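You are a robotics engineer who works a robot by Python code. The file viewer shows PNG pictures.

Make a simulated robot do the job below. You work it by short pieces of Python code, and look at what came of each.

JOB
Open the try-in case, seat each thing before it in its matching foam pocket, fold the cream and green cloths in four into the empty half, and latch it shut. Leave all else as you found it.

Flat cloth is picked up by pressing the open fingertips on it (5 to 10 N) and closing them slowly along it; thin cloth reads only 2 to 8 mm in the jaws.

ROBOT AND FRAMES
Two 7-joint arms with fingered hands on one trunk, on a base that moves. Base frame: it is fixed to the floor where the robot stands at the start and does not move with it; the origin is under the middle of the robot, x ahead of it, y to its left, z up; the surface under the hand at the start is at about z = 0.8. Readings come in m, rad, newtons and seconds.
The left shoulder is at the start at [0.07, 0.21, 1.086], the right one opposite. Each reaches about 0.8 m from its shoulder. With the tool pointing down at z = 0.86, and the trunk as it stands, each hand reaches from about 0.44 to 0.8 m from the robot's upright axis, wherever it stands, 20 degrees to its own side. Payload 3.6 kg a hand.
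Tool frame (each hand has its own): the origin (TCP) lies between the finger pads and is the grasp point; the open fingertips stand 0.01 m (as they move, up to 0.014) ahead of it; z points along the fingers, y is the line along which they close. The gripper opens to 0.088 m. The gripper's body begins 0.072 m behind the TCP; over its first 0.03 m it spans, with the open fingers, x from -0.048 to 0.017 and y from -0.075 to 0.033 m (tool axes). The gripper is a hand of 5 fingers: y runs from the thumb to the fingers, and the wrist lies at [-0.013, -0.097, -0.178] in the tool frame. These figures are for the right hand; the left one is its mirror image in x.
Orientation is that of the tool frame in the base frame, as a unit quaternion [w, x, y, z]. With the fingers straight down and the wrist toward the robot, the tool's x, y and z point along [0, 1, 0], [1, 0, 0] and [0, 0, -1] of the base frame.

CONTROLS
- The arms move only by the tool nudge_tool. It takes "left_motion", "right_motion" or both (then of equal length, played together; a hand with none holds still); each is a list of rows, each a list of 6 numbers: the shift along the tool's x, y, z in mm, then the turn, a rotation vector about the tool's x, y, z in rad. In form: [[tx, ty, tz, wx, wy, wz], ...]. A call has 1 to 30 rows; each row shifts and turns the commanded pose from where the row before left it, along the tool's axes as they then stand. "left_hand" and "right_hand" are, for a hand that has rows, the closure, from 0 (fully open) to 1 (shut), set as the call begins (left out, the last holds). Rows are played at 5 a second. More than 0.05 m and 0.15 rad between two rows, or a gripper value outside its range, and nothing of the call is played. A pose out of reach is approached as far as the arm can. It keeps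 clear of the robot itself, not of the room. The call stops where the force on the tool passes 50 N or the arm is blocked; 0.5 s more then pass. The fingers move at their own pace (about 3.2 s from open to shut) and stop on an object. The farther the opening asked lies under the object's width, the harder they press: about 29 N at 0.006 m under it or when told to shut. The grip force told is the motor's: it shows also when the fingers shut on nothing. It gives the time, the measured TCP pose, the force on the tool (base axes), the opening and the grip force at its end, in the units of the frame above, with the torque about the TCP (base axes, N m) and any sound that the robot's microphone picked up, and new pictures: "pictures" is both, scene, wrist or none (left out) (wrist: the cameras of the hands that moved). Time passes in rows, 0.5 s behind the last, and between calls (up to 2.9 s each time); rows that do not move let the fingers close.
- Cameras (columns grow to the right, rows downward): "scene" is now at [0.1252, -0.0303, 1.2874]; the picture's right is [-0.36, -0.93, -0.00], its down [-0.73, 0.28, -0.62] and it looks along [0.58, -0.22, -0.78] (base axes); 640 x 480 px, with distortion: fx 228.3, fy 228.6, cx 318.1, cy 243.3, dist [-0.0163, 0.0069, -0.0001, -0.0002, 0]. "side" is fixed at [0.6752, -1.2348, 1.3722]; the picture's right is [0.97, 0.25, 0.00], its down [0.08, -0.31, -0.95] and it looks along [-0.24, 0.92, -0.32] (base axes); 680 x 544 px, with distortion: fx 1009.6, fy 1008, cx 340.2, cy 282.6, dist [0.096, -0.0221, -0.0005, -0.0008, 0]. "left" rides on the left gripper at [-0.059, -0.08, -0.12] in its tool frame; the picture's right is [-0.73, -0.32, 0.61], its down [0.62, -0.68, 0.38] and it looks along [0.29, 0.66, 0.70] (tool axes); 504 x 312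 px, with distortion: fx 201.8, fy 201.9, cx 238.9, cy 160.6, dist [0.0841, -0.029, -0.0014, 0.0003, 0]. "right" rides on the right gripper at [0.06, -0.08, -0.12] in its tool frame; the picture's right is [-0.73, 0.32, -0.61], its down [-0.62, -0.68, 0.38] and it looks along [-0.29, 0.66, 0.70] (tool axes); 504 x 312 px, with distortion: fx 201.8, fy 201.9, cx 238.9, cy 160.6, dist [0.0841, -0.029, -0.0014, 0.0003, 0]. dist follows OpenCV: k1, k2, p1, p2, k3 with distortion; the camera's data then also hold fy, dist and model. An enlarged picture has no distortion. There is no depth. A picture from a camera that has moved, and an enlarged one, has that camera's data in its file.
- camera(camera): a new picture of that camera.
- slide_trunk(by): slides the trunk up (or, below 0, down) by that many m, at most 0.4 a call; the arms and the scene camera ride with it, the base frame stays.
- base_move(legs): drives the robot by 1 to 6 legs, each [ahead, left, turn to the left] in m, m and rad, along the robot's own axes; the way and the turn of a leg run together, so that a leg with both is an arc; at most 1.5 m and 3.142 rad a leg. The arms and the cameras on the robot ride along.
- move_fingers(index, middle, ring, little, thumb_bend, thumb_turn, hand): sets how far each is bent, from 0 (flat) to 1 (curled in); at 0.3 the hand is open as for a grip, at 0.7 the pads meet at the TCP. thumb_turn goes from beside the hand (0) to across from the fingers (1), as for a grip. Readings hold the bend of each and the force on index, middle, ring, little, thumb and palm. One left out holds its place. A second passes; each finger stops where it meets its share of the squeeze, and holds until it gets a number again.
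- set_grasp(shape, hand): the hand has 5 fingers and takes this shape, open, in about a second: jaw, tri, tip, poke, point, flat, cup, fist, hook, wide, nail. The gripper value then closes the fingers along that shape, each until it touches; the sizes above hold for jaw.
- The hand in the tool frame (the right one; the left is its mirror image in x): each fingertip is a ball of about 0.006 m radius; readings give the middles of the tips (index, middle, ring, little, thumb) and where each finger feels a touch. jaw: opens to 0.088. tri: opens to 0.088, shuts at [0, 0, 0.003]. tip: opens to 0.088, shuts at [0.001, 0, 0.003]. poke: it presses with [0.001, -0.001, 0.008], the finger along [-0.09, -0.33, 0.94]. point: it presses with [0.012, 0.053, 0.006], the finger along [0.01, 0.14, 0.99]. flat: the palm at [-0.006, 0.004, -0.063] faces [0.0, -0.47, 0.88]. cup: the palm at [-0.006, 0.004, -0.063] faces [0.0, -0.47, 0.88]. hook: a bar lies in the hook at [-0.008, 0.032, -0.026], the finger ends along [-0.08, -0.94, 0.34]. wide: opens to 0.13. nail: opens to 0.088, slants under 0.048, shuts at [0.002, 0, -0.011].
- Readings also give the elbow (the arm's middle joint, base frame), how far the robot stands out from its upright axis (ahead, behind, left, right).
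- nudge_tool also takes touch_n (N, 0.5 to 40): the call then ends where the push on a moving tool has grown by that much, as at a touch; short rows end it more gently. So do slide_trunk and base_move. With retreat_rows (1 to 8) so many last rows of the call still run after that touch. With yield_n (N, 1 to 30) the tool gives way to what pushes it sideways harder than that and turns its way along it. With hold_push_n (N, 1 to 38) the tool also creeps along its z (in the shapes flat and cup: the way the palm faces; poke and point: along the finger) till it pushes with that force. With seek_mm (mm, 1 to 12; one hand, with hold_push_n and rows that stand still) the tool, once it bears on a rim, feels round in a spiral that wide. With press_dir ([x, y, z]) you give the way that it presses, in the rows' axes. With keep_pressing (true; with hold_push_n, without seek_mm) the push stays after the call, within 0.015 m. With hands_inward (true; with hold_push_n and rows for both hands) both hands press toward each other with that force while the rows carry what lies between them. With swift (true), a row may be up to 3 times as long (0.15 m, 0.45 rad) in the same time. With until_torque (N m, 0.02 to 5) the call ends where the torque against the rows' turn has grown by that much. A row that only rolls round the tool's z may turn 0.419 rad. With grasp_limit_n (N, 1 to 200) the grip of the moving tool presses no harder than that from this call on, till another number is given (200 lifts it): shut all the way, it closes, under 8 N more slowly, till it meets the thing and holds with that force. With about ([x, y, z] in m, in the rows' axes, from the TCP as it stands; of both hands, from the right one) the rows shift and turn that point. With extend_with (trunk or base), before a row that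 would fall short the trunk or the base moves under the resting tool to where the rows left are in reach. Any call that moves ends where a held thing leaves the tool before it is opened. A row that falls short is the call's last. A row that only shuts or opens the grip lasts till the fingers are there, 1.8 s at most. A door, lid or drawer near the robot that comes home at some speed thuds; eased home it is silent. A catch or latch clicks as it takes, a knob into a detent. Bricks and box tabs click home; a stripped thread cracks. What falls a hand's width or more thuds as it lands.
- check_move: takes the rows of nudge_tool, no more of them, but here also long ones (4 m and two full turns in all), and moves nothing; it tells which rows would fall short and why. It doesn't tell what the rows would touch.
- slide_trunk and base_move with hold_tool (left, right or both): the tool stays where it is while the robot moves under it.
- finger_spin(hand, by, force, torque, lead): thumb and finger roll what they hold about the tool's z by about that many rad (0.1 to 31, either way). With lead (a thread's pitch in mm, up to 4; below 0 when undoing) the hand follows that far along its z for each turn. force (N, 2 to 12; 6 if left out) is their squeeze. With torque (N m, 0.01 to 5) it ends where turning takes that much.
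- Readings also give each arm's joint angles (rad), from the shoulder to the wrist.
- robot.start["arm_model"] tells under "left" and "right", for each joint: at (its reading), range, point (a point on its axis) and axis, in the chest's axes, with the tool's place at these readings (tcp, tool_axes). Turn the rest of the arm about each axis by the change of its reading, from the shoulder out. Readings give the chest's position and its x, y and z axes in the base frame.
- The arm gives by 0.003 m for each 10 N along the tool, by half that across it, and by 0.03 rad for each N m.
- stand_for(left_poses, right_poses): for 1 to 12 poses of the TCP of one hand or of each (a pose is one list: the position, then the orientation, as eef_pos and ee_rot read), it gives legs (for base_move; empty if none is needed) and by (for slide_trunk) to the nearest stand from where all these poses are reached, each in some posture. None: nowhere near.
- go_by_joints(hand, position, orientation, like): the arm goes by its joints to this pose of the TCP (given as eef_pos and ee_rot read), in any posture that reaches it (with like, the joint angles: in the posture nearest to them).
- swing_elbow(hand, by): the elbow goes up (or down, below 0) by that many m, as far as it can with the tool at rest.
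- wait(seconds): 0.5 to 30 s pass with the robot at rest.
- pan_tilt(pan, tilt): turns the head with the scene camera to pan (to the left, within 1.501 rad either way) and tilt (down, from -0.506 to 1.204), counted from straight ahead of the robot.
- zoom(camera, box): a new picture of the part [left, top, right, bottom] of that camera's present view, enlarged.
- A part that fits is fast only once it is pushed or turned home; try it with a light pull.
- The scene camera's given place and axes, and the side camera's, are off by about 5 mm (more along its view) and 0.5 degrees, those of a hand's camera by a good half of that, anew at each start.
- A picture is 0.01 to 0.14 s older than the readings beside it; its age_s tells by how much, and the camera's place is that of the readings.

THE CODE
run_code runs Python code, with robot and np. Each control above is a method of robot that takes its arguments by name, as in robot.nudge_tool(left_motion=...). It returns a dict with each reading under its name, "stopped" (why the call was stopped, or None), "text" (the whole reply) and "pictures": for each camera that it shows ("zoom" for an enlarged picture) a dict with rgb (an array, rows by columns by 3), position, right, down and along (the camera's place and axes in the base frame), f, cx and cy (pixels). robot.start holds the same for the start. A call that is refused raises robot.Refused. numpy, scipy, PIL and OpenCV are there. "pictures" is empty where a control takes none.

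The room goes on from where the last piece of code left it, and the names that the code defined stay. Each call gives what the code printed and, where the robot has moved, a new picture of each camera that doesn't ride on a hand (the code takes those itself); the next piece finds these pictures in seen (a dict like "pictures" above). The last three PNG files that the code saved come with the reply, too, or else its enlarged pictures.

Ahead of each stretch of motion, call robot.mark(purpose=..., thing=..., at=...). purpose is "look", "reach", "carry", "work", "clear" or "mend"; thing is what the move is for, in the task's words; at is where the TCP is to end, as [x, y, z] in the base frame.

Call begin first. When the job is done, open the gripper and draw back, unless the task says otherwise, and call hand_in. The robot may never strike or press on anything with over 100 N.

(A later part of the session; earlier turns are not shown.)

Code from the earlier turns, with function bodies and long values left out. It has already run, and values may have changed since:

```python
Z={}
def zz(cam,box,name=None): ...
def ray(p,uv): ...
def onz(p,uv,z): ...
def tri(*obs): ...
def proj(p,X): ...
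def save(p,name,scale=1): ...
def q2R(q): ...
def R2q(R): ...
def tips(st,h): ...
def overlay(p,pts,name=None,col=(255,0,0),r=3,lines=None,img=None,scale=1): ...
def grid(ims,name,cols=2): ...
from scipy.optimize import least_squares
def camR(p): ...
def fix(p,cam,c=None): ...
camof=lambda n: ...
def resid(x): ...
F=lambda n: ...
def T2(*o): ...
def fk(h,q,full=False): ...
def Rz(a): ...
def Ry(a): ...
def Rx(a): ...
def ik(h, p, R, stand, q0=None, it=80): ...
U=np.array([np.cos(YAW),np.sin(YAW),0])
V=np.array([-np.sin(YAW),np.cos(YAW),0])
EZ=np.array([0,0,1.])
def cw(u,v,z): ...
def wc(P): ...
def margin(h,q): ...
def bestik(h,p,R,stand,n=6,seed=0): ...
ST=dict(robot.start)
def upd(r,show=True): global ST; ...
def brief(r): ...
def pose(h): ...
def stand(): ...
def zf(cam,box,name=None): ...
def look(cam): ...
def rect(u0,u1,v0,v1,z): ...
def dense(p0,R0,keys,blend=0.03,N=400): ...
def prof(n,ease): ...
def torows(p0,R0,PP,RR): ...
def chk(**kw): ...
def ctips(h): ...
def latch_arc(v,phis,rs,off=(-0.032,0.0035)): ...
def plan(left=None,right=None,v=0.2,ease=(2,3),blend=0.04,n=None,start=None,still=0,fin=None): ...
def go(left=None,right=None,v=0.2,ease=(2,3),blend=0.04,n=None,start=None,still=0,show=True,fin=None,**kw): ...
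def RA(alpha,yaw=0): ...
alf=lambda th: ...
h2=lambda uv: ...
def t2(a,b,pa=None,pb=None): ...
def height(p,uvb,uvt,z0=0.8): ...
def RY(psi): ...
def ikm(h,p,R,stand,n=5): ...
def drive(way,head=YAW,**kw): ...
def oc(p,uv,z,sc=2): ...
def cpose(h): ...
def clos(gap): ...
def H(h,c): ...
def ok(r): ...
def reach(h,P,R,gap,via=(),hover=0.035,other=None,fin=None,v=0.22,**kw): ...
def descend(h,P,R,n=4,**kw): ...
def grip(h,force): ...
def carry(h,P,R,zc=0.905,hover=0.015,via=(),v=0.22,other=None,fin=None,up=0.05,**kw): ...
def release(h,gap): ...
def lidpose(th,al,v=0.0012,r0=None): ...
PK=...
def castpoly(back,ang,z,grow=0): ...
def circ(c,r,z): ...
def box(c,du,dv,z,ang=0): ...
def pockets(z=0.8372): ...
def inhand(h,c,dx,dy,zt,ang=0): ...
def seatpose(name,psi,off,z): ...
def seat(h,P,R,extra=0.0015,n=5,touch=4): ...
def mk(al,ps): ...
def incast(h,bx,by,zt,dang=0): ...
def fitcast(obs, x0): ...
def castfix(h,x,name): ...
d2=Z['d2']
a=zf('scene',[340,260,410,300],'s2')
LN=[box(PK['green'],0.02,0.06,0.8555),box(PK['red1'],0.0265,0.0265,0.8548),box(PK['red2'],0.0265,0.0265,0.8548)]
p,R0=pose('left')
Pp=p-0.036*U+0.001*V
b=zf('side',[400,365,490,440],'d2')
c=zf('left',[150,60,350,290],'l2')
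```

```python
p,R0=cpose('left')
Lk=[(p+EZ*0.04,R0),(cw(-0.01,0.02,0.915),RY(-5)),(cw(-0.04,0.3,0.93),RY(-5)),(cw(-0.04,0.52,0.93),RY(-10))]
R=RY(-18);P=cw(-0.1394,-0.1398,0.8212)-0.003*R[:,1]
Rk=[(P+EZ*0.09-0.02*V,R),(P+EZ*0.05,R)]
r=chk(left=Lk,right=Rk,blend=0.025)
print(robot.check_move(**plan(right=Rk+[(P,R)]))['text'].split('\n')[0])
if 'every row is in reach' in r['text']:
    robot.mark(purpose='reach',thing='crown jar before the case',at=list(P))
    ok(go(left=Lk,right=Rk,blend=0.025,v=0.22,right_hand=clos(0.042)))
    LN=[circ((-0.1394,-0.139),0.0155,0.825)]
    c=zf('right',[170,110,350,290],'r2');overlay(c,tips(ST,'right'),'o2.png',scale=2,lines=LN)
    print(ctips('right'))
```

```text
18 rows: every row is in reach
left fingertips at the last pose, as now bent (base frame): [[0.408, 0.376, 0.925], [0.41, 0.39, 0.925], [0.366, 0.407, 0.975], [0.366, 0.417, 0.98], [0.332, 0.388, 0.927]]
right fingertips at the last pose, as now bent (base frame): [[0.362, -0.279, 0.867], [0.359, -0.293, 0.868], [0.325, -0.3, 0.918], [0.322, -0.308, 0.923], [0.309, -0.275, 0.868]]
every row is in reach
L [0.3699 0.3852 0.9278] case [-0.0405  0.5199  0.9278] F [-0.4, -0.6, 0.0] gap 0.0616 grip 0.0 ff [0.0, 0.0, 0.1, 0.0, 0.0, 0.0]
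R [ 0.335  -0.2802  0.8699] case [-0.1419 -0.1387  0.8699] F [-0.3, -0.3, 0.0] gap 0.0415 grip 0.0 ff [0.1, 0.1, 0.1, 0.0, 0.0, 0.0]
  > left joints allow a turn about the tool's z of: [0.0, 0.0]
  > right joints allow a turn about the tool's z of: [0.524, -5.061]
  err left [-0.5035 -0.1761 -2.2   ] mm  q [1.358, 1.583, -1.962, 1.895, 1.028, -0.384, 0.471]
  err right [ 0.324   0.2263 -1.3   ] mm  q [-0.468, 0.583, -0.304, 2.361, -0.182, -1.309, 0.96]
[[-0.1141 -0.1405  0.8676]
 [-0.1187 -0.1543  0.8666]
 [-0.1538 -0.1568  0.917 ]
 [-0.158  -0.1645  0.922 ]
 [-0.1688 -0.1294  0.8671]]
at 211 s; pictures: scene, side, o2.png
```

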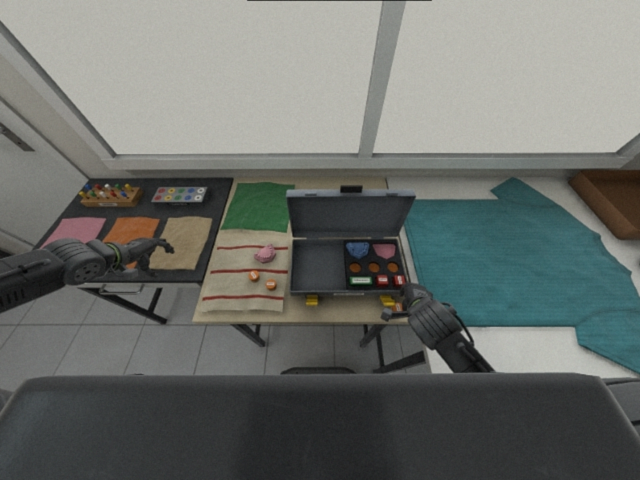

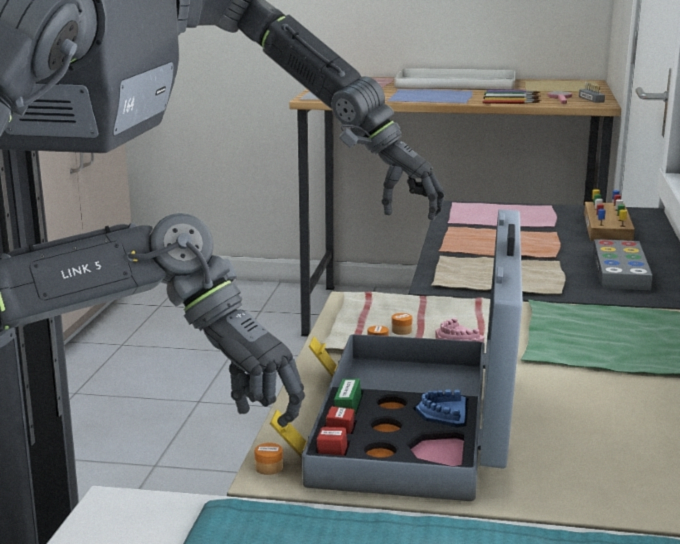

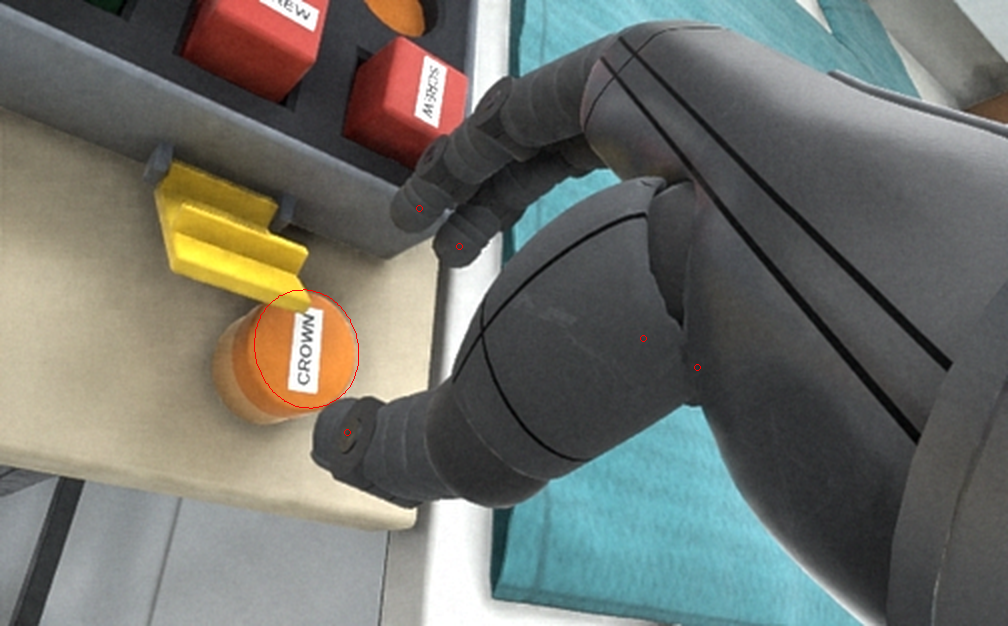

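```python
ok(descend('right',P,R,n=5))
print(ctips('right'))
grip('right',6)
def touchline(h): 
    t=ST['text'];return t.split(h+'_touch')[1].split('\n')[0] if h+'_touch' in t else ''
print(touchline('right'))
def incirc(h,c,r,zt):
    p,R=pose(h);return [p+R@np.array([c[0]+r*np.cos(t),c[1]+r*np.sin(t),zt]) for t in np.linspace(0,2*np.pi,25)]
def jarc(h):
    f=np.array(ST[h+'_fingertips']);A_=f[[0,1,4],:2]
    s=least_squares(lambda c:np.r_[np.linalg.norm(A_-c[:2],axis=1)-c[2],(c[2]-0.0197)*0.5],[0,0,0.02]);return s.x
jc=jarc('right');print(jc)
c=zf('right',[170,110,350,290],'r2');overlay(c,tips(ST,'right'),'o2.png',scale=2,lines=[incirc('right',jc,0.0155,-0.0038),incirc('right',jc,0.0148,0.0212)])
```

```text
L [0.3698 0.3852 0.9277] case [-0.0406  0.5199  0.9277] F [-0.6, -0.3, -0.4] gap 0.0616 grip 0.3 ff [0.0, 0.0, 0.0, 0.0, 0.0, 0.1]
R [ 0.3349 -0.28    0.8217] case [-0.142  -0.1385  0.8217] F [-0.1, -0.3, 0.0] gap 0.0415 grip 0.0 ff [0.1, 0.0, 0.0, 0.1, 0.0, 0.0]
  > right joints allow a turn about the tool's z of: [0.698, -1.222]
  err right [0.224  0.4263 0.5   ] mm  q [-0.469, 0.555, -0.34, 2.199, -0.236, -1.157, 1.009]
[[-0.1142 -0.1403  0.8194]
 [-0.1188 -0.1541  0.8182]
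 [-0.1539 -0.1569  0.8687]
 [-0.1581 -0.1647  0.8736]
 [-0.1688 -0.1292  0.8189]]
L [0.3699 0.3852 0.9278] case [-0.0405  0.5199  0.9278] F [-0.5, -0.4, -0.1] gap 0.0616 grip 0.0 ff [0.1, 0.0, 0.0, 0.1, 0.0, 0.1]
R [ 0.3349 -0.2802  0.8218] case [-0.142  -0.1387  0.8218] F [-0.3, -0.8, 0.4] gap 0.0239 grip 5.9 ff [3.3, 2.2, 0.0, 0.0, 5.7, 0.0]
  > right joints allow a turn about the tool's z of: [0.698, -1.222]
[[0.0067, 0.0173, 0.0041], [-0.0072, 0.0183, 0.003], [-0.0211, -0.0061, -0.0508], [-0.0304, -0.0064, -0.0562], [-0.0004, -0.0189, 0.0029]]
: [[0.0058, 0.0142, 0.0034], [-0.0053, 0.0139, 0.0041], -, -, [-0.0002, -0.0153, 0.003]]
[-0.0016  0.0001  0.0191]
at 214 s; pictures: scene, side, o2.png
```

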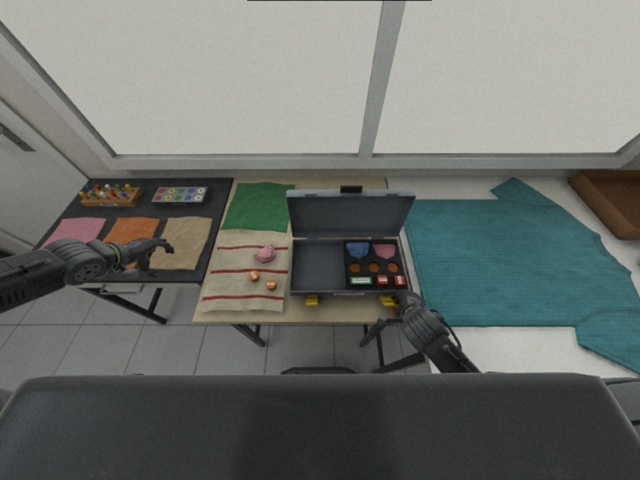

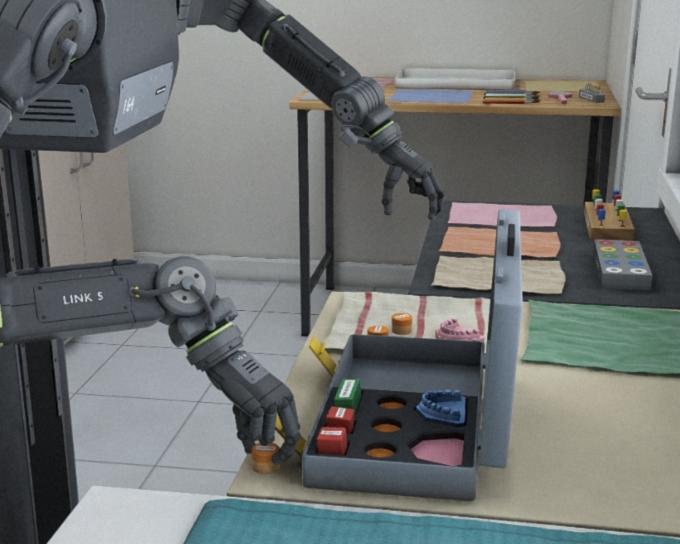

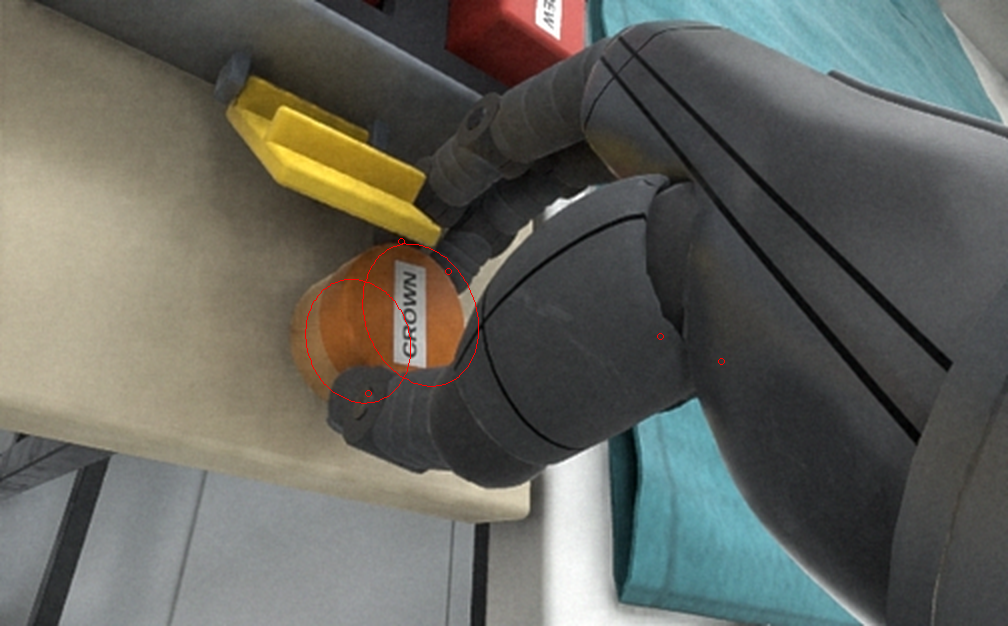

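```python
import re
def touchpts(h):
    return np.array([[float(x) for x in m.split(',')] for m in re.findall(r'\[([-0-9., e]+)\]',touchline(h))])
def jarc(h):
    A_=touchpts(h)[:,:2]
    s=least_squares(lambda c:np.r_[np.linalg.norm(A_-c[:2],axis=1)-c[2],(c[2]-0.0152)*0.5,c[0]*0.3],[0,0,0.015]);return s.x
P,R=seatpose('or1',25,(0.0003,-0.0003),0.8518)
p,R0=pose('right')
K=[(p+EZ*0.008-0.006*V,R0),(p+EZ*0.03-0.010*V,R0),(p+EZ*0.07-0.008*V+0.005*U,RY(-10)),(cw(-0.10,-0.115,0.905),RY(3)),(P+EZ*0.052-0.015*U-0.015*V,R),(P+EZ*0.033,R),(P+EZ*0.016,R)]
r=chk(right=K+[(P,R)],blend=0.012,ease=(3,3))
if 'every row is in reach' in r['text']:
    robot.mark(purpose='carry',thing='crown jar',at=list(P))
    ok(go(right=K,blend=0.012,v=0.2,ease=(3,3)))
    jc=jarc('right');print(jc)
    LN=[incirc('right',jc,0.0155,-0.0035),incirc('right',jc,0.0148,0.0218)]
    c=zf('right',[170,110,350,290],'r2');b=zf('side',[350,355,440,430],'d2')
    grid([overlay(c,None,lines=LN+pockets()[3:4],scale=1.7),overlay(b,None,lines=LN+pockets()[3:4])],'o3.png')
```

```text
12 rows: every row is in reach
right fingertips at the last pose, as now bent (base frame): [[0.463, -0.14, 0.848], [0.471, -0.152, 0.849], [0.458, -0.177, 0.903], [0.462, -0.185, 0.908], [0.435, -0.166, 0.849]]
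L [0.3701 0.3859 0.9279] case [-0.0402  0.5206  0.9279] F [-0.3, -0.2, -0.3] gap 0.0616 grip 0.1 ff [0.1, 0.0, 0.1, 0.0, 0.0, 0.1]
R [ 0.452  -0.1554  0.8678] case [-0.013  -0.0262  0.8678] F [-0.2, -0.3, -0.4] gap 0.0247 grip 6.8 ff [4.0, 2.3, 0.1, 0.0, 6.0, 0.0]
  > right joints allow a turn about the tool's z of: [0.873, -3.491]
  err right [-0.9792  0.8209  0.    ] mm  q [0.18, 0.564, -0.642, 1.965, 0.361, -1.119, 0.339]
[ 0.0008 -0.0004  0.0156]
at 217 s; pictures: scene, side, o3.png
```

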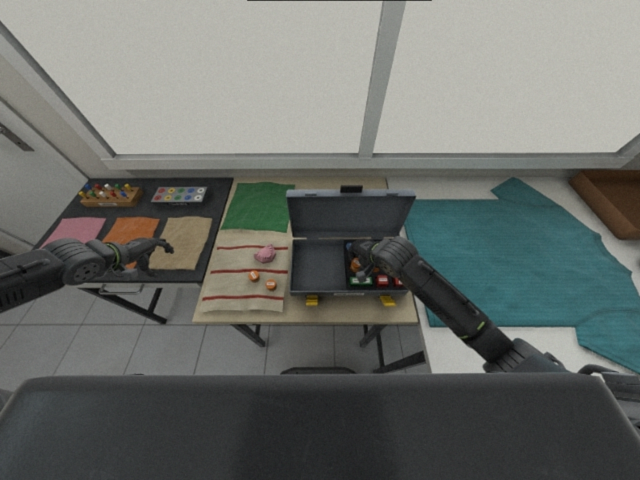

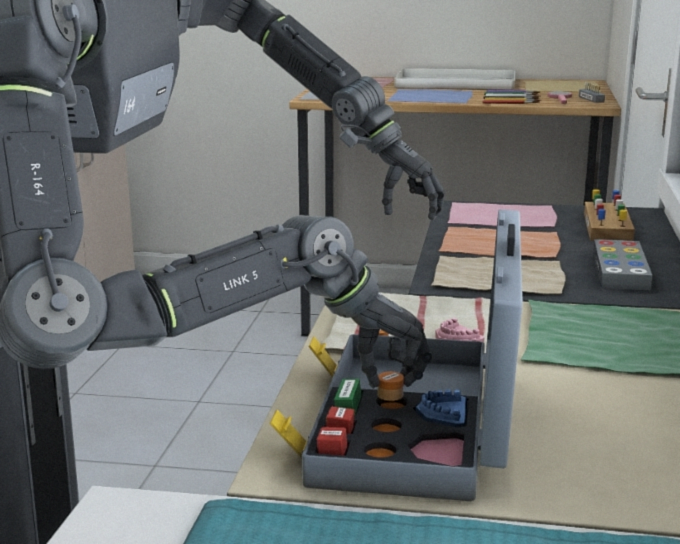

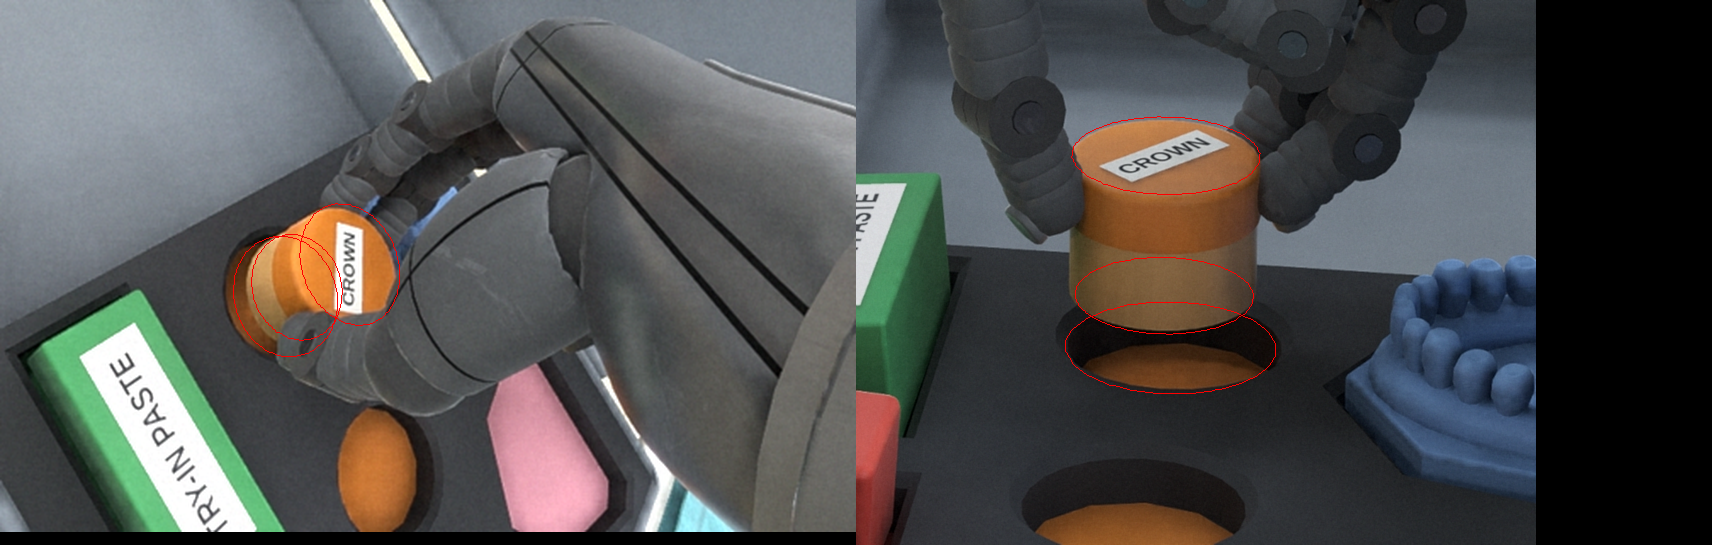

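```python
P,R=seatpose('or1',25,jc[:2],0.8518)
r=seat('right',P,R,extra=0.002,touch=7)
b=zf('side',[350,355,440,430],'d2');overlay(b,None,'o1.png',lines=[circ(PK['or1'],0.0155,0.8552)],scale=1.3)
```

```text
L [0.3699 0.386  0.9279] case [-0.0404  0.5207  0.9279] F [-0.1, -0.4, -0.4] gap 0.0616 grip 0.1 ff [0.0, 0.0, 0.0, 0.0, 0.0, 0.1]
R [ 0.4541 -0.156   0.8515] case [-0.011  -0.027   0.8515] F [-0.2, 0.6, 2.8] gap 0.0246 grip 5.5 ff [3.8, 2.4, 0.0, 0.0, 5.9, 0.0]
  > right joints allow a turn about the tool's z of: [1.047, -3.491]
  err right [0.7187 0.6138 1.7   ] mm  q [0.164, 0.557, -0.648, 1.915, 0.349, -1.052, 0.326]
height over seat (mm) -0.29999999999996696
at 218 s; pictures: scene, side, o1.png
```

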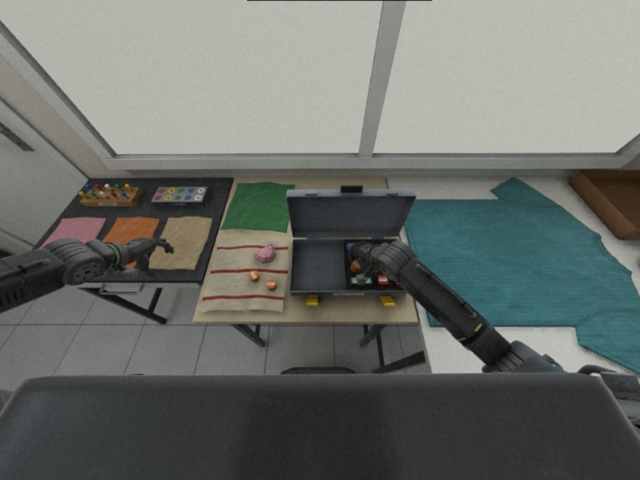

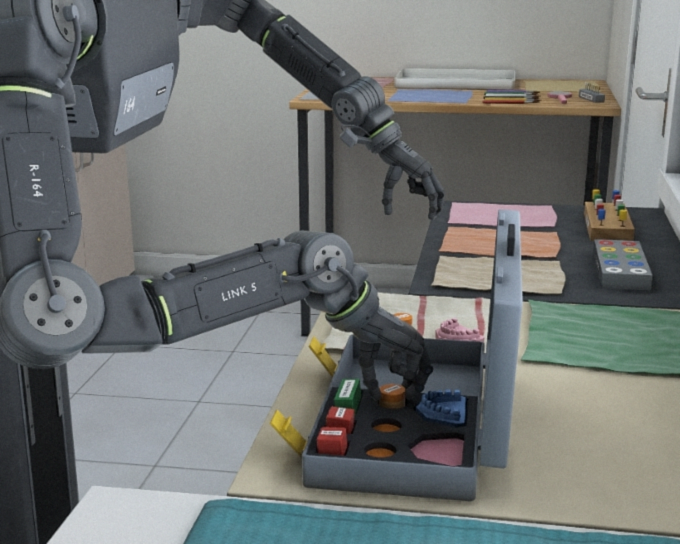

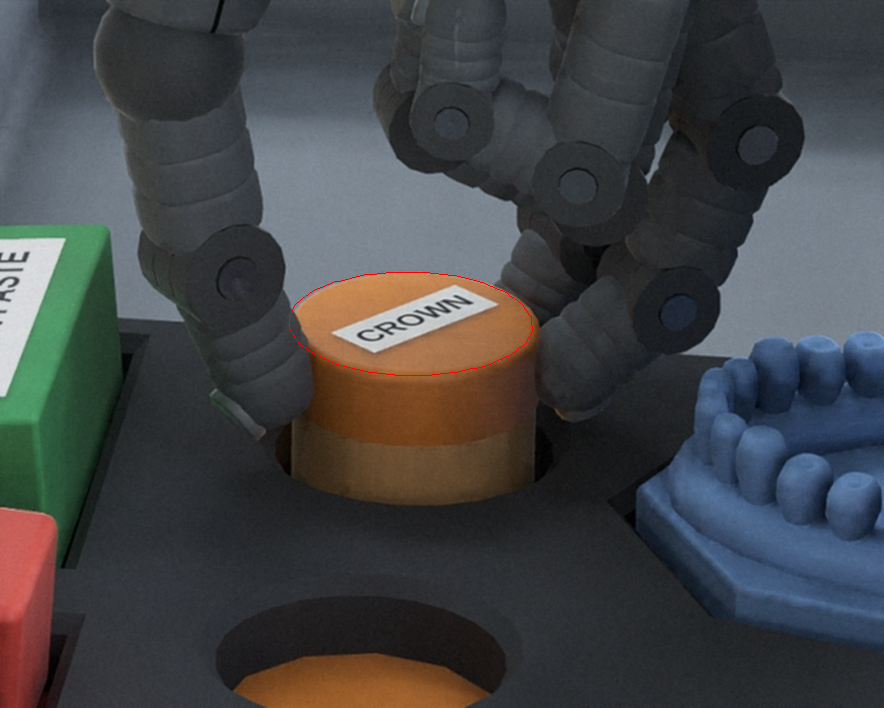

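```python
def do_jar(src,psi_s,name,psi_p,prev_gap=0.038):
    p,R0=pose('right');c=wc(p)
    R=RY(psi_s);P=cw(src[0],src[1],0.8238)
    K=[(p+EZ*0.035,R0),(cw(c[0]-0.015,c[1]+0.03,0.898),R0),(cw(src[0]-0.002,src[1]-0.03,0.895),R),(P+EZ*0.05,R),(P+EZ*0.035,R)]
    t=robot.check_move(**plan(right=K+[(P,R)],blend=0.025))['text']
    if 'every row' not in t: print(t);return
    robot.mark(purpose='reach',thing='crown jar on the cloth',at=list(P))
    ok(go(right=K,blend=0.025,v=0.22))
    ok(go(right=[(P,R)],n=5,ease=(2,2),right_hand=clos(0.046)))
    grip('right',6);jc=jarc('right');print('jc',jc)
    if not(0.018<ST['right_finger_gap']<0.033): print('odd grip');return
    P,R=seatpose(name,psi_p,jc[:2],0.8518);p,R0=pose('right')
    K=[(p+EZ*0.05,R0),(cw(src[0],src[1]-0.035,0.905),R0),(P+EZ*0.055+0.025*V-0.005*U,R),(P+EZ*0.033,R),(P+EZ*0.016,R)]
    t=robot.check_move(**plan(right=K+[(P,R)],blend=0.025))['text']
    if 'every row' not in t: print(t);return
    robot.mark(purpose='carry',thing='crown jar',at=list(P))
    ok(go(right=K,blend=0.025,v=0.22))
    jc=jarc('right');print('jc',jc)
    P,R=seatpose(name,psi_p,jc[:2],0.8518)
    r=seat('right',P,R,extra=0.002,touch=7)
    b=zf('side',[345,385,435,465],'d2');overlay(b,None,'o1.png',lines=[circ(PK[name],0.0155,0.8552)],scale=1.3)
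    c=zf('right',[170,110,350,290],'r2');save(c,'o2.png',1.5)
robot.mark(purpose='clear',thing='crown jar',at=list(P+0.05*EZ))
release('right',0.037)
do_jar((-0.0615,0.2366),45,'or2',12)
```

```text
L [0.3701 0.3858 0.9279] case [-0.0403  0.5205  0.9279] F [0.0, -0.5, -0.4] gap 0.0616 grip 0.0 ff [0.0, 0.0, 0.0, 0.1, 0.0, 0.0]
R [ 0.454  -0.1566  0.8501] case [-0.0111 -0.0276  0.8501] F [-0.4, -0.9, 0.4] gap 0.0366 grip 0.0 ff [0.1, 0.0, 0.1, 0.0, 0.0, 0.0]
  > right joints allow a turn about the tool's z of: [1.047, -3.491]
L [0.3702 0.3859 0.9281] case [-0.0401  0.5205  0.9281] F [-0.3, -0.5, -0.3] gap 0.0616 grip 0.1 ff [0.1, 0.0, 0.1, 0.1, 0.0, 0.1]
R [0.3778 0.1012 0.8576] case [-0.0611  0.2365  0.8576] F [0.6, -0.6, 0.3] gap 0.0366 grip 0.0 ff [0.0, 0.0, 0.0, 0.0, 0.0, 0.1]
  > right joints allow a turn about the tool's z of: [0.524, -1.92]
  err right [ 0.3951 -0.048  -1.2   ] mm  q [0.487, 0.065, -1.183, 1.604, 0.197, -1.141, 0.473]
L [0.3702 0.386  0.928 ] case [-0.0401  0.5206  0.928 ] F [0.2, -0.6, -0.1] gap 0.0616 grip 0.0 ff [0.0, 0.0, 0.1, 0.1, 0.1, 0.0]
R [0.378  0.1018 0.8242] case [-0.0609  0.2371  0.8242] F [0.1, -0.6, 0.2] gap 0.0443 grip 0.0 ff [0.0, 0.0, 0.0, 0.0, 0.0, 0.0]
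  > right joints allow a turn about the tool's z of: [0.524, -1.745]
  err right [0.5951 0.552  0.4   ] mm  q [0.464, 0.054, -1.197, 1.501, 0.18, -1.035, 0.459]
L [0.3701 0.386  0.928 ] case [-0.0402  0.5207  0.928 ] F [0.0, -0.6, -0.1] gap 0.0616 grip 0.0 ff [0.0, 0.0, 0.0, 0.1, 0.1, 0.0]
R [0.378  0.1015 0.8242] case [-0.0609  0.2368  0.8242] F [0.3, -0.6, 0.4] gap 0.0239 grip 6.3 ff [3.6, 2.5, 0.0, 0.1, 5.8, 0.0]
  > right joints allow a turn about the tool's z of: [0.524, -1.745]
[[0.0066, 0.0168, 0.0041], [-0.0064, 0.0175, 0.0032], [-0.021, -0.0056, -0.0505], [-0.0301, -0.0071, -0.0555], [0.0005, -0.0213, 0.0016]]
jc [-0.0013 -0.0011  0.0151]
L [0.3701 0.3855 0.928 ] case [-0.0403  0.5202  0.928 ] F [0.5, -0.4, -0.1] gap 0.0616 grip 0.1 ff [0.0, 0.1, 0.0, 0.0, 0.0, 0.1]
R [ 0.459  -0.2133  0.8671] case [-0.0118 -0.0845  0.8671] F [0.0, -1.1, 0.2] gap 0.0238 grip 5.7 ff [3.6, 2.4, 0.1, 0.0, 5.9, 0.0]
  > right joints allow a turn about the tool's z of: [0.524, -3.665]
  err right [-0.1679 -0.0633 -0.7   ] mm  q [0.333, 0.846, -0.897, 1.998, 0.311, -1.028, 0.829]
jc [-0.0009 -0.0007  0.0154]
L [0.3701 0.3856 0.928 ] case [-0.0403  0.5203  0.928 ] F [0.5, -0.4, -0.2] gap 0.0616 grip 0.0 ff [0.0, 0.1, 0.0, 0.0, 0.1, 0.1]
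R [ 0.4596 -0.2136  0.8512] case [-0.0113 -0.0849  0.8512] F [1.2, -0.4, 2.9] gap 0.0239 grip 6.5 ff [4.1, 3.1, 0.0, 0.0, 6.3, 0.1]
  > right joints allow a turn about the tool's z of: [0.524, -3.665]
  err right [0.712  0.0945 1.4   ] mm  q [0.316, 0.826, -0.904, 1.951, 0.279, -0.995, 0.834]
height over seat (mm) -0.6000000000000449
at 231 s; pictures: scene, side, o1.png, o2.png
```

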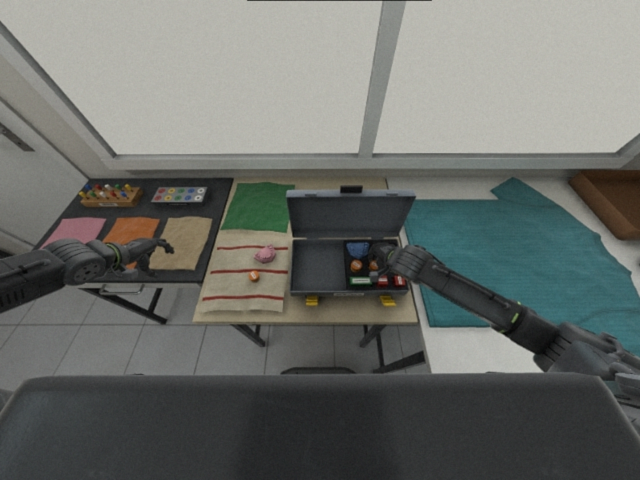

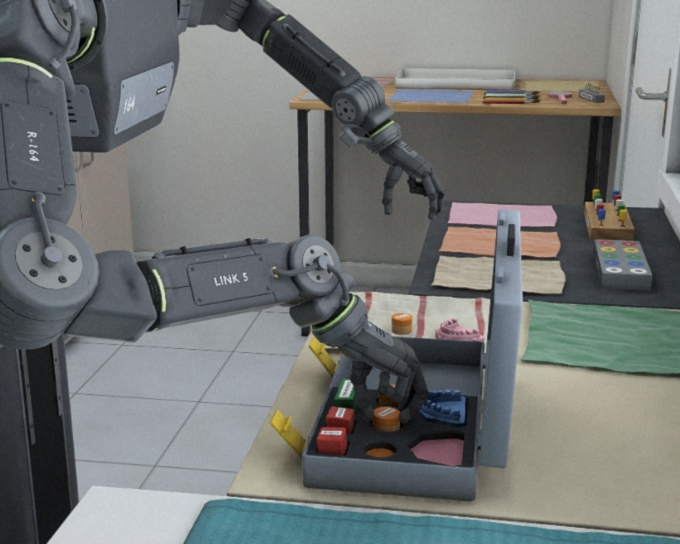

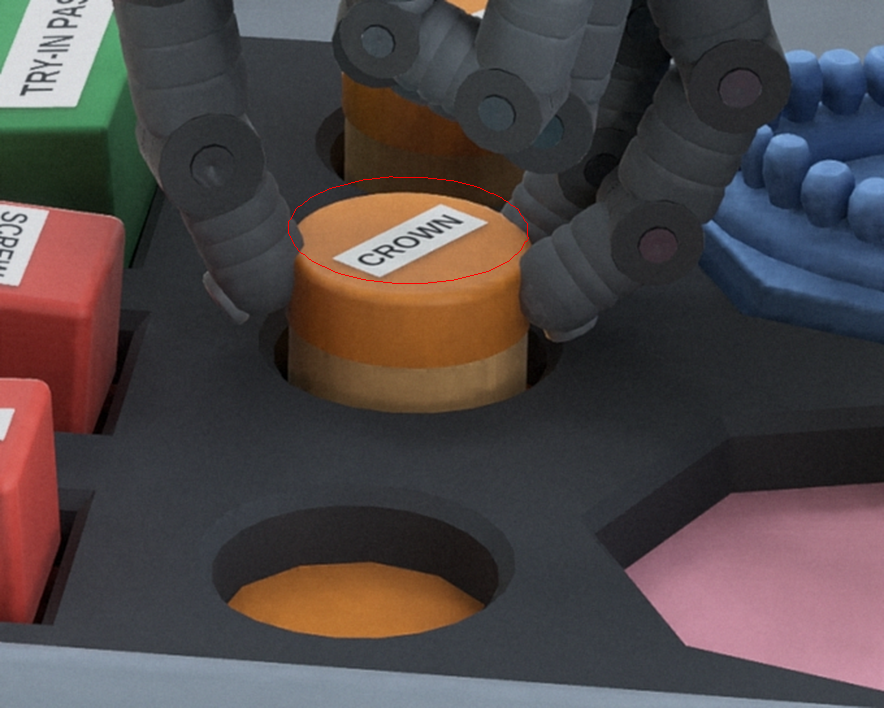

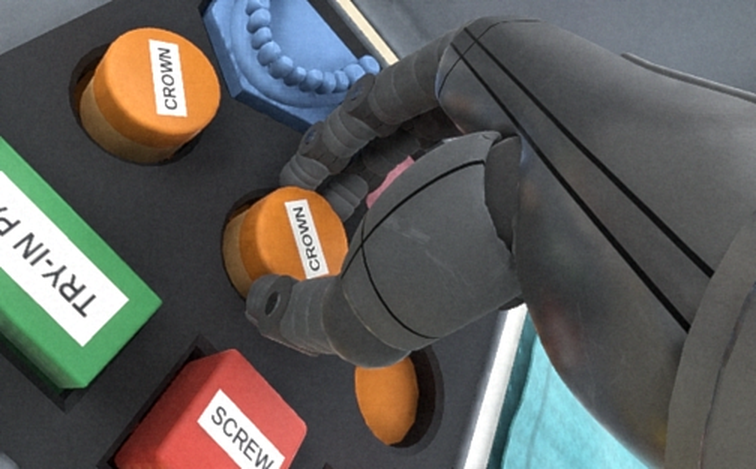

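```python
b0=Z['d2']
r=upd(robot.nudge_tool(right_motion=[[0,0,1.2,0,0,0]]*3+[[0]*6]*2,touch_n=8))
print([l for l in r['text'].split('\n') if 'mean' in l]);print(touchline('right'),ST['right_fingertips'])
b=zf('side',[345,385,435,465],'d2');overlay(b,None,'o1.png',lines=[circ(PK['or2'],0.0155,0.8552)],scale=1.3)
```

```text
L [0.3697 0.3859 0.928 ] case [-0.0406  0.5206  0.928 ] F [0.2, -0.8, -0.1] gap 0.0616 grip 0.0 ff [0.0, 0.0, 0.0, 0.1, 0.0, 0.0]
R [ 0.4598 -0.2135  0.8498] case [-0.0111 -0.0848  0.8498] F [1.2, -0.5, 8.6] gap 0.0244 grip 6.1 ff [4.4, 3.6, 0.1, 0.0, 7.0, 0.0]
  > right joints allow a turn about the tool's z of: [0.524, -3.665]
['left_mean force: [0.42, -0.51, -0.06]', 'right_mean force: [0.37, -0.77, 8.58]']
: [[0.0063, 0.0133, 0.0036], [-0.0058, 0.0137, 0.0024], -, -, [0.0001, -0.0164, 0.0028]] [[0.0066, 0.0168, 0.0041], [-0.0064, 0.0175, 0.0032], [-0.0212, -0.0041, -0.0552], [-0.031, -0.005, -0.0591], [-0.0002, -0.0209, 0.0023]]
at 232 s; pictures: scene, side, o1.png
```

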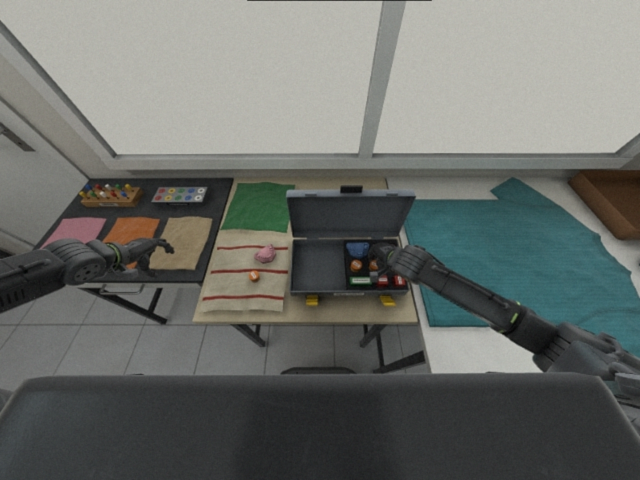

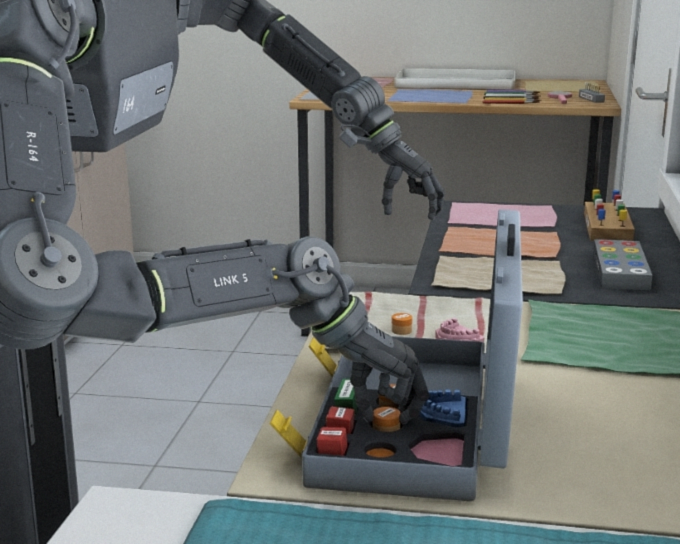

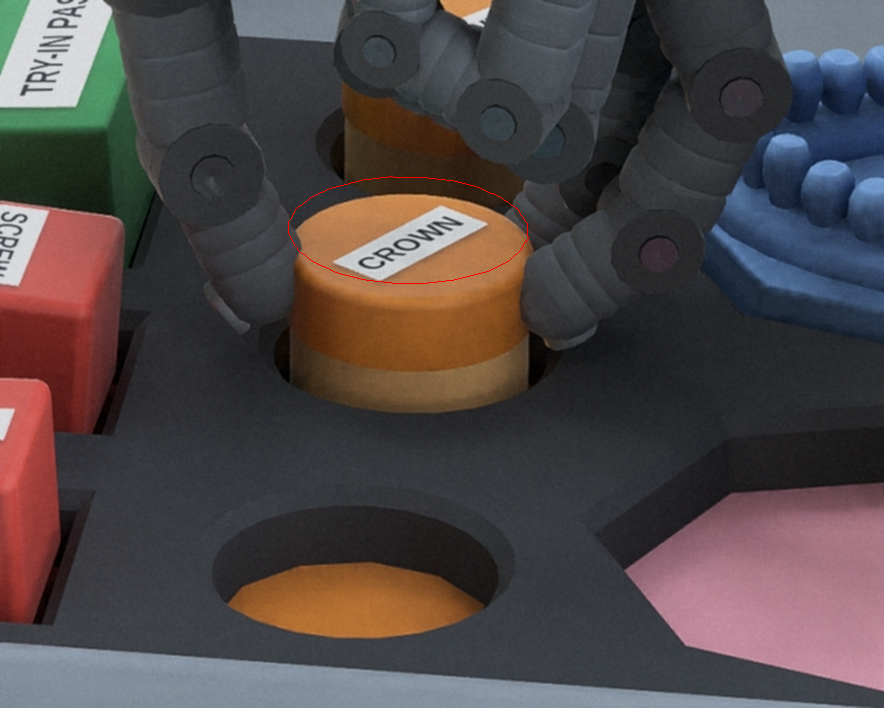

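```python
robot.mark(purpose='clear',thing='crown jar',at=list(pose('right')[0]+0.05*EZ))
r=upd(robot.nudge_tool(right_motion=[[0,0,-2,0,0,0],[0]*6],right_hand=clos(0.037)))
p,R0=pose('right');c=wc(p)
ang=-139.8;dv=np.array([np.cos(np.radians(ang)),np.sin(np.radians(ang))]);c_=np.array([0.0709,0.2822])+0.0282*dv
R=RY(ang+180);P=cw(c_[0],c_[1],0.8158)
K=[(p+EZ*0.035,R0),(cw(-0.015,-0.05,0.898),RY(16)),(cw(0.0,0.14,0.90),RY(33)),(cw(0.035,0.25,0.895),R),(P+EZ*0.06,R),(P+EZ*0.045,R)]
r=chk(right=K+[(P,R)],blend=0.025)
if 'every row is in reach' in r['text']:
    robot.mark(purpose='reach',thing='pink cast',at=list(P))
    ok(go(right=K[:2],blend=0.025,v=0.22,ease=(2,0)))
    ok(go(right=K[2:],blend=0.025,v=0.22,ease=(1,3),right_hand=clos(0.069)))
    LN=[castpoly((0.0709,0.2822),ang,0.8143)]
    c=zf('right',[130,110,330,300],'r2');overlay(c,tips(ST,'right'),'o2.png',scale=2,lines=LN)
    print(ctips('right'))
    a=zf('scene',[340,238,410,296],'s_pock');b=zf('side',[305,370,475,470],'d_pock')
    grid([overlay(a,None,scale=1.5),overlay(b,None,scale=1.5)],'o1.png')
```

```text
L [0.37   0.3855 0.9282] case [-0.0404  0.5202  0.9282] F [0.9, -0.5, 0.3] gap 0.0616 grip 0.2 ff [0.0, 0.0, 0.1, 0.0, 0.0, 0.1]
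R [ 0.4589 -0.2142  0.8483] case [-0.012  -0.0854  0.8483] F [0.2, -0.5, 0.5] gap 0.0354 grip 0.1 ff [0.0, 0.1, 0.1, 0.0, 0.0, 0.0]
  > right joints allow a turn about the tool's z of: [0.524, -3.665]
15 rows: every row is in reach
right fingertips at the last pose, as now bent (base frame): [[0.497, 0.162, 0.812], [0.507, 0.152, 0.812], [0.497, 0.122, 0.869], [0.504, 0.115, 0.873], [0.467, 0.121, 0.813]]
L [0.37   0.3854 0.9282] case [-0.0404  0.5201  0.9282] F [-0.5, -0.6, -0.2] gap 0.0616 grip 0.0 ff [0.0, 0.0, 0.0, 0.1, 0.0, 0.0]
R [ 0.4527 -0.1792  0.8979] case [-0.0147 -0.05    0.8979] F [-0.6, -1.3, -0.8] gap 0.0373 grip 0.1 ff [0.0, 0.1, 0.1, 0.0, 0.0, 0.1]
  > right joints allow a turn about the tool's z of: [0.349, -3.665]
  err right [ 0.3151  0.0512 -0.1   ] mm  q [0.393, 0.792, -0.909, 2.073, 0.346, -1.148, 0.778]
L [0.3701 0.3861 0.928 ] case [-0.0402  0.5208  0.928 ] F [-0.5, -0.6, 0.3] gap 0.0616 grip 0.2 ff [0.1, 0.1, 0.0, 0.0, 0.0, 0.0]
R [0.4856 0.1399 0.8603] case [0.05   0.2642 0.8603] F [-0.3, -0.3, 0.2] gap 0.0695 grip 0.1 ff [0.0, 0.0, 0.0, 0.0, 0.1, 0.0]
  > right joints allow a turn about the tool's z of: [0.524, -0.873]
  err right [ 0.6369  0.2848 -0.5   ] mm  q [0.852, -0.093, -1.342, 1.084, 0.478, -0.894, 0.564]
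[[0.0763 0.2955 0.8558]
 [0.0851 0.2839 0.8569]
 [0.059  0.2445 0.907 ]
 [0.0649 0.2375 0.9122]
 [0.0176 0.2382 0.8578]]
at 237 s; pictures: scene, side, o2.png
```

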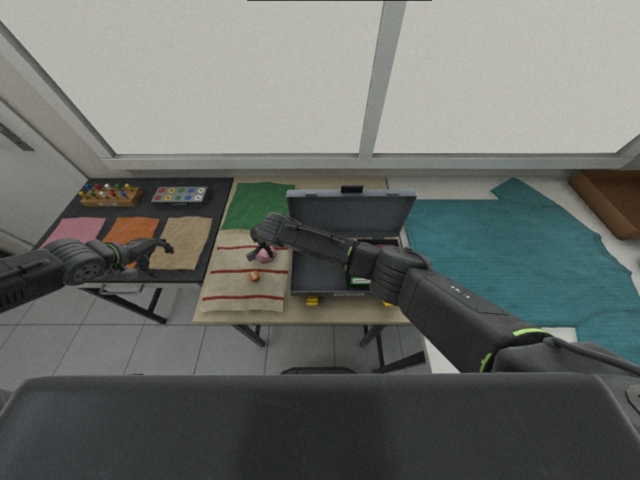

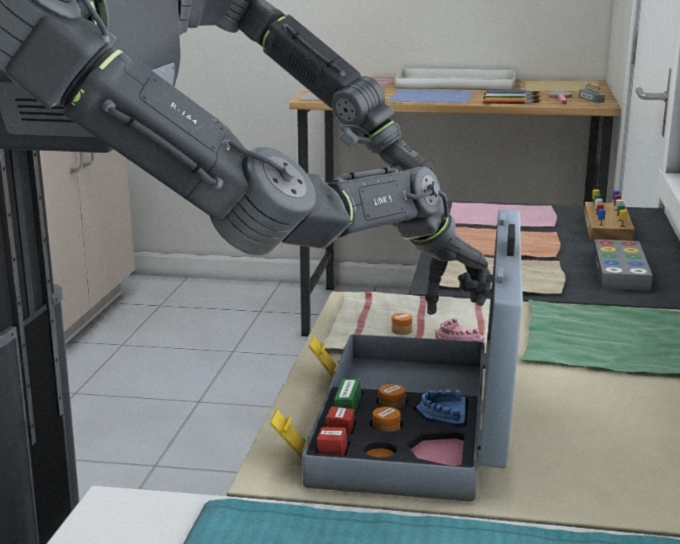

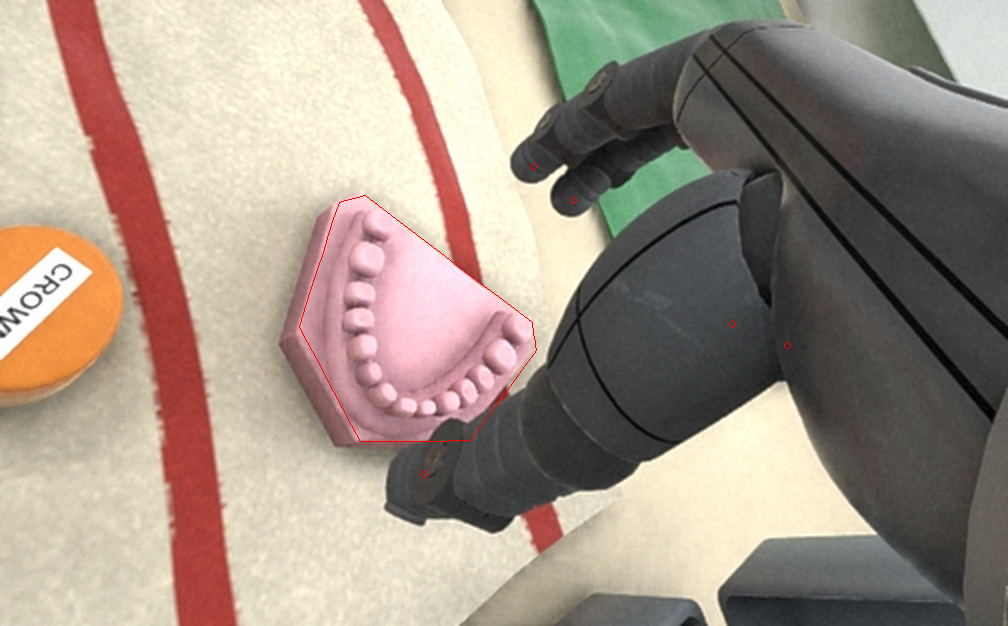

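```python
ok(descend('right',P,R,n=5))
grip('right',8);tp=touchpts('right');print(tp)
by=tp[:2,1].mean();dang=np.degrees(np.arctan2(tp[0,1]-tp[1,1],tp[0,0]-tp[1,0]));print(by,dang)
c=zf('right',[150,110,330,290],'r2');overlay(c,None,'o3.png',scale=1.5,lines=[incast('right',0,by,0.0016),incast('right',0,by,0.0133)])
P,R=seatpose('pink',0,(0.0,by),0.8485)
p,R0=pose('right')
K=[(p+EZ*0.045,R0),(cw(0.025,0.235,0.895),RY(38)),(cw(-0.005,0.12,0.905),RY(28)),(cw(0.015,-0.08,0.905),RY(6)),(P+EZ*0.05-0.006*U,R),(P+EZ*0.028,R),(P+EZ*0.012,R)]
r=chk(right=K+[(P,R)],blend=0.025)
if 'every row is in reach' in r['text'] and 0.048<ST['right_finger_gap']<0.06:
    robot.mark(purpose='carry',thing='pink cast',at=list(P))
    ok(go(right=K,blend=0.025,v=0.2))
    LN=[incast('right',0,by,0.0016),incast('right',0,by,0.0133)]
    c=zf('right',[150,110,330,290],'r2');overlay(c,tips(ST,'right'),'o2.png',scale=2,lines=LN)
    b=zf('side',[395,400,485,475],'d2');overlay(b,None,'o1.png',lines=LN,scale=1.5)
```

```text
L [0.3702 0.3861 0.928 ] case [-0.0401  0.5207  0.928 ] F [-0.4, 0.0, -0.3] gap 0.0616 grip 0.1 ff [0.1, 0.0, 0.1, 0.0, 0.0, 0.0]
R [0.4846 0.1402 0.8152] case [0.0491 0.2646 0.8152] F [-0.3, -0.9, 0.2] gap 0.0695 grip 0.0 ff [0.0, 0.0, 0.1, 0.0, 0.1, 0.0]
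  > right joints allow a turn about the tool's z of: [0.524, -0.349]
  err right [-0.3631  0.5848 -0.6   ] mm  q [0.869, -0.141, -1.492, 0.902, 0.529, -0.719, 0.625]
L [0.3703 0.3861 0.9279] case [-0.04    0.5207  0.9279] F [0.0, -0.3, -0.2] gap 0.0616 grip 0.0 ff [0.1, 0.1, 0.0, 0.0, 0.0, 0.0]
R [0.4851 0.1391 0.8155] case [0.0494 0.2635 0.8155] F [-0.7, -0.4, 0.0] gap 0.0523 grip 8.3 ff [2.9, 4.2, 0.0, 0.0, 6.3, 0.1]
  > right joints allow a turn about the tool's z of: [0.524, -0.349]
[[0.007, 0.0321, 0.0039], [-0.0067, 0.0329, 0.0024], [-0.0213, -0.005, -0.0541], [-0.0312, -0.0055, -0.0591], [0.0003, -0.0331, 0.0021]]
[[ 0.007   0.0276  0.0028]
 [-0.0063  0.0291  0.0028]
 [-0.0015 -0.0296  0.0021]]
0.02835 -6.434739151036726
16 rows: every row is in reach
right fingertips at the last pose, as now bent (base frame): [[0.553, -0.243, 0.845], [0.556, -0.257, 0.845], [0.519, -0.275, 0.902], [0.519, -0.285, 0.907], [0.489, -0.257, 0.846]]
STOPPED: stopped in row 16 (right hand): the held thing left the tool; the commanded pose is now the measured one
L [0.3702 0.3855 0.928 ] case [-0.0402  0.5201  0.928 ] F [-0.1, -0.1, -0.7] gap 0.0616 grip 0.1 ff [0.0, 0.1, 0.0, 0.1, 0.1, 0.0]
R [ 0.522  -0.2535  0.8677] case [ 0.0468 -0.1308  0.8677] F [-0.5, -1.0, -0.1] gap 0.0224 grip 0.0 ff [0.0, 0.1, 0.0, 0.0, 0.1, 0.0]
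  > right joints allow a turn about the tool's z of: [0.524, -0.698]
  > stopped in row 16 (right hand): the held thing left the tool; the commanded pose is now the measured one
  err right [-0.3374  0.117   7.2   ] mm  q [0.728, 0.92, -1.267, 1.81, 0.393, -0.956, 1.148]
Traceback (most recent call last):
  File "code79", line 12, in <module>
    ok(go(right=K,blend=0.025,v=0.2))
    ~~^^^^^^^^^^^^^^^^^^^^^^^^^^^^^^^
  File "code34", line 10, in ok
    if r['stopped']: raise RuntimeError(r['stopped'])
                     ^^^^^^^^^^^^^^^^^^^^^^^^^^^^^^^^
RuntimeError: stopped in row 16 (right hand): the held thing left the tool; the commanded pose is now the measured one
at 244 s; pictures: scene, side, o3.png
```

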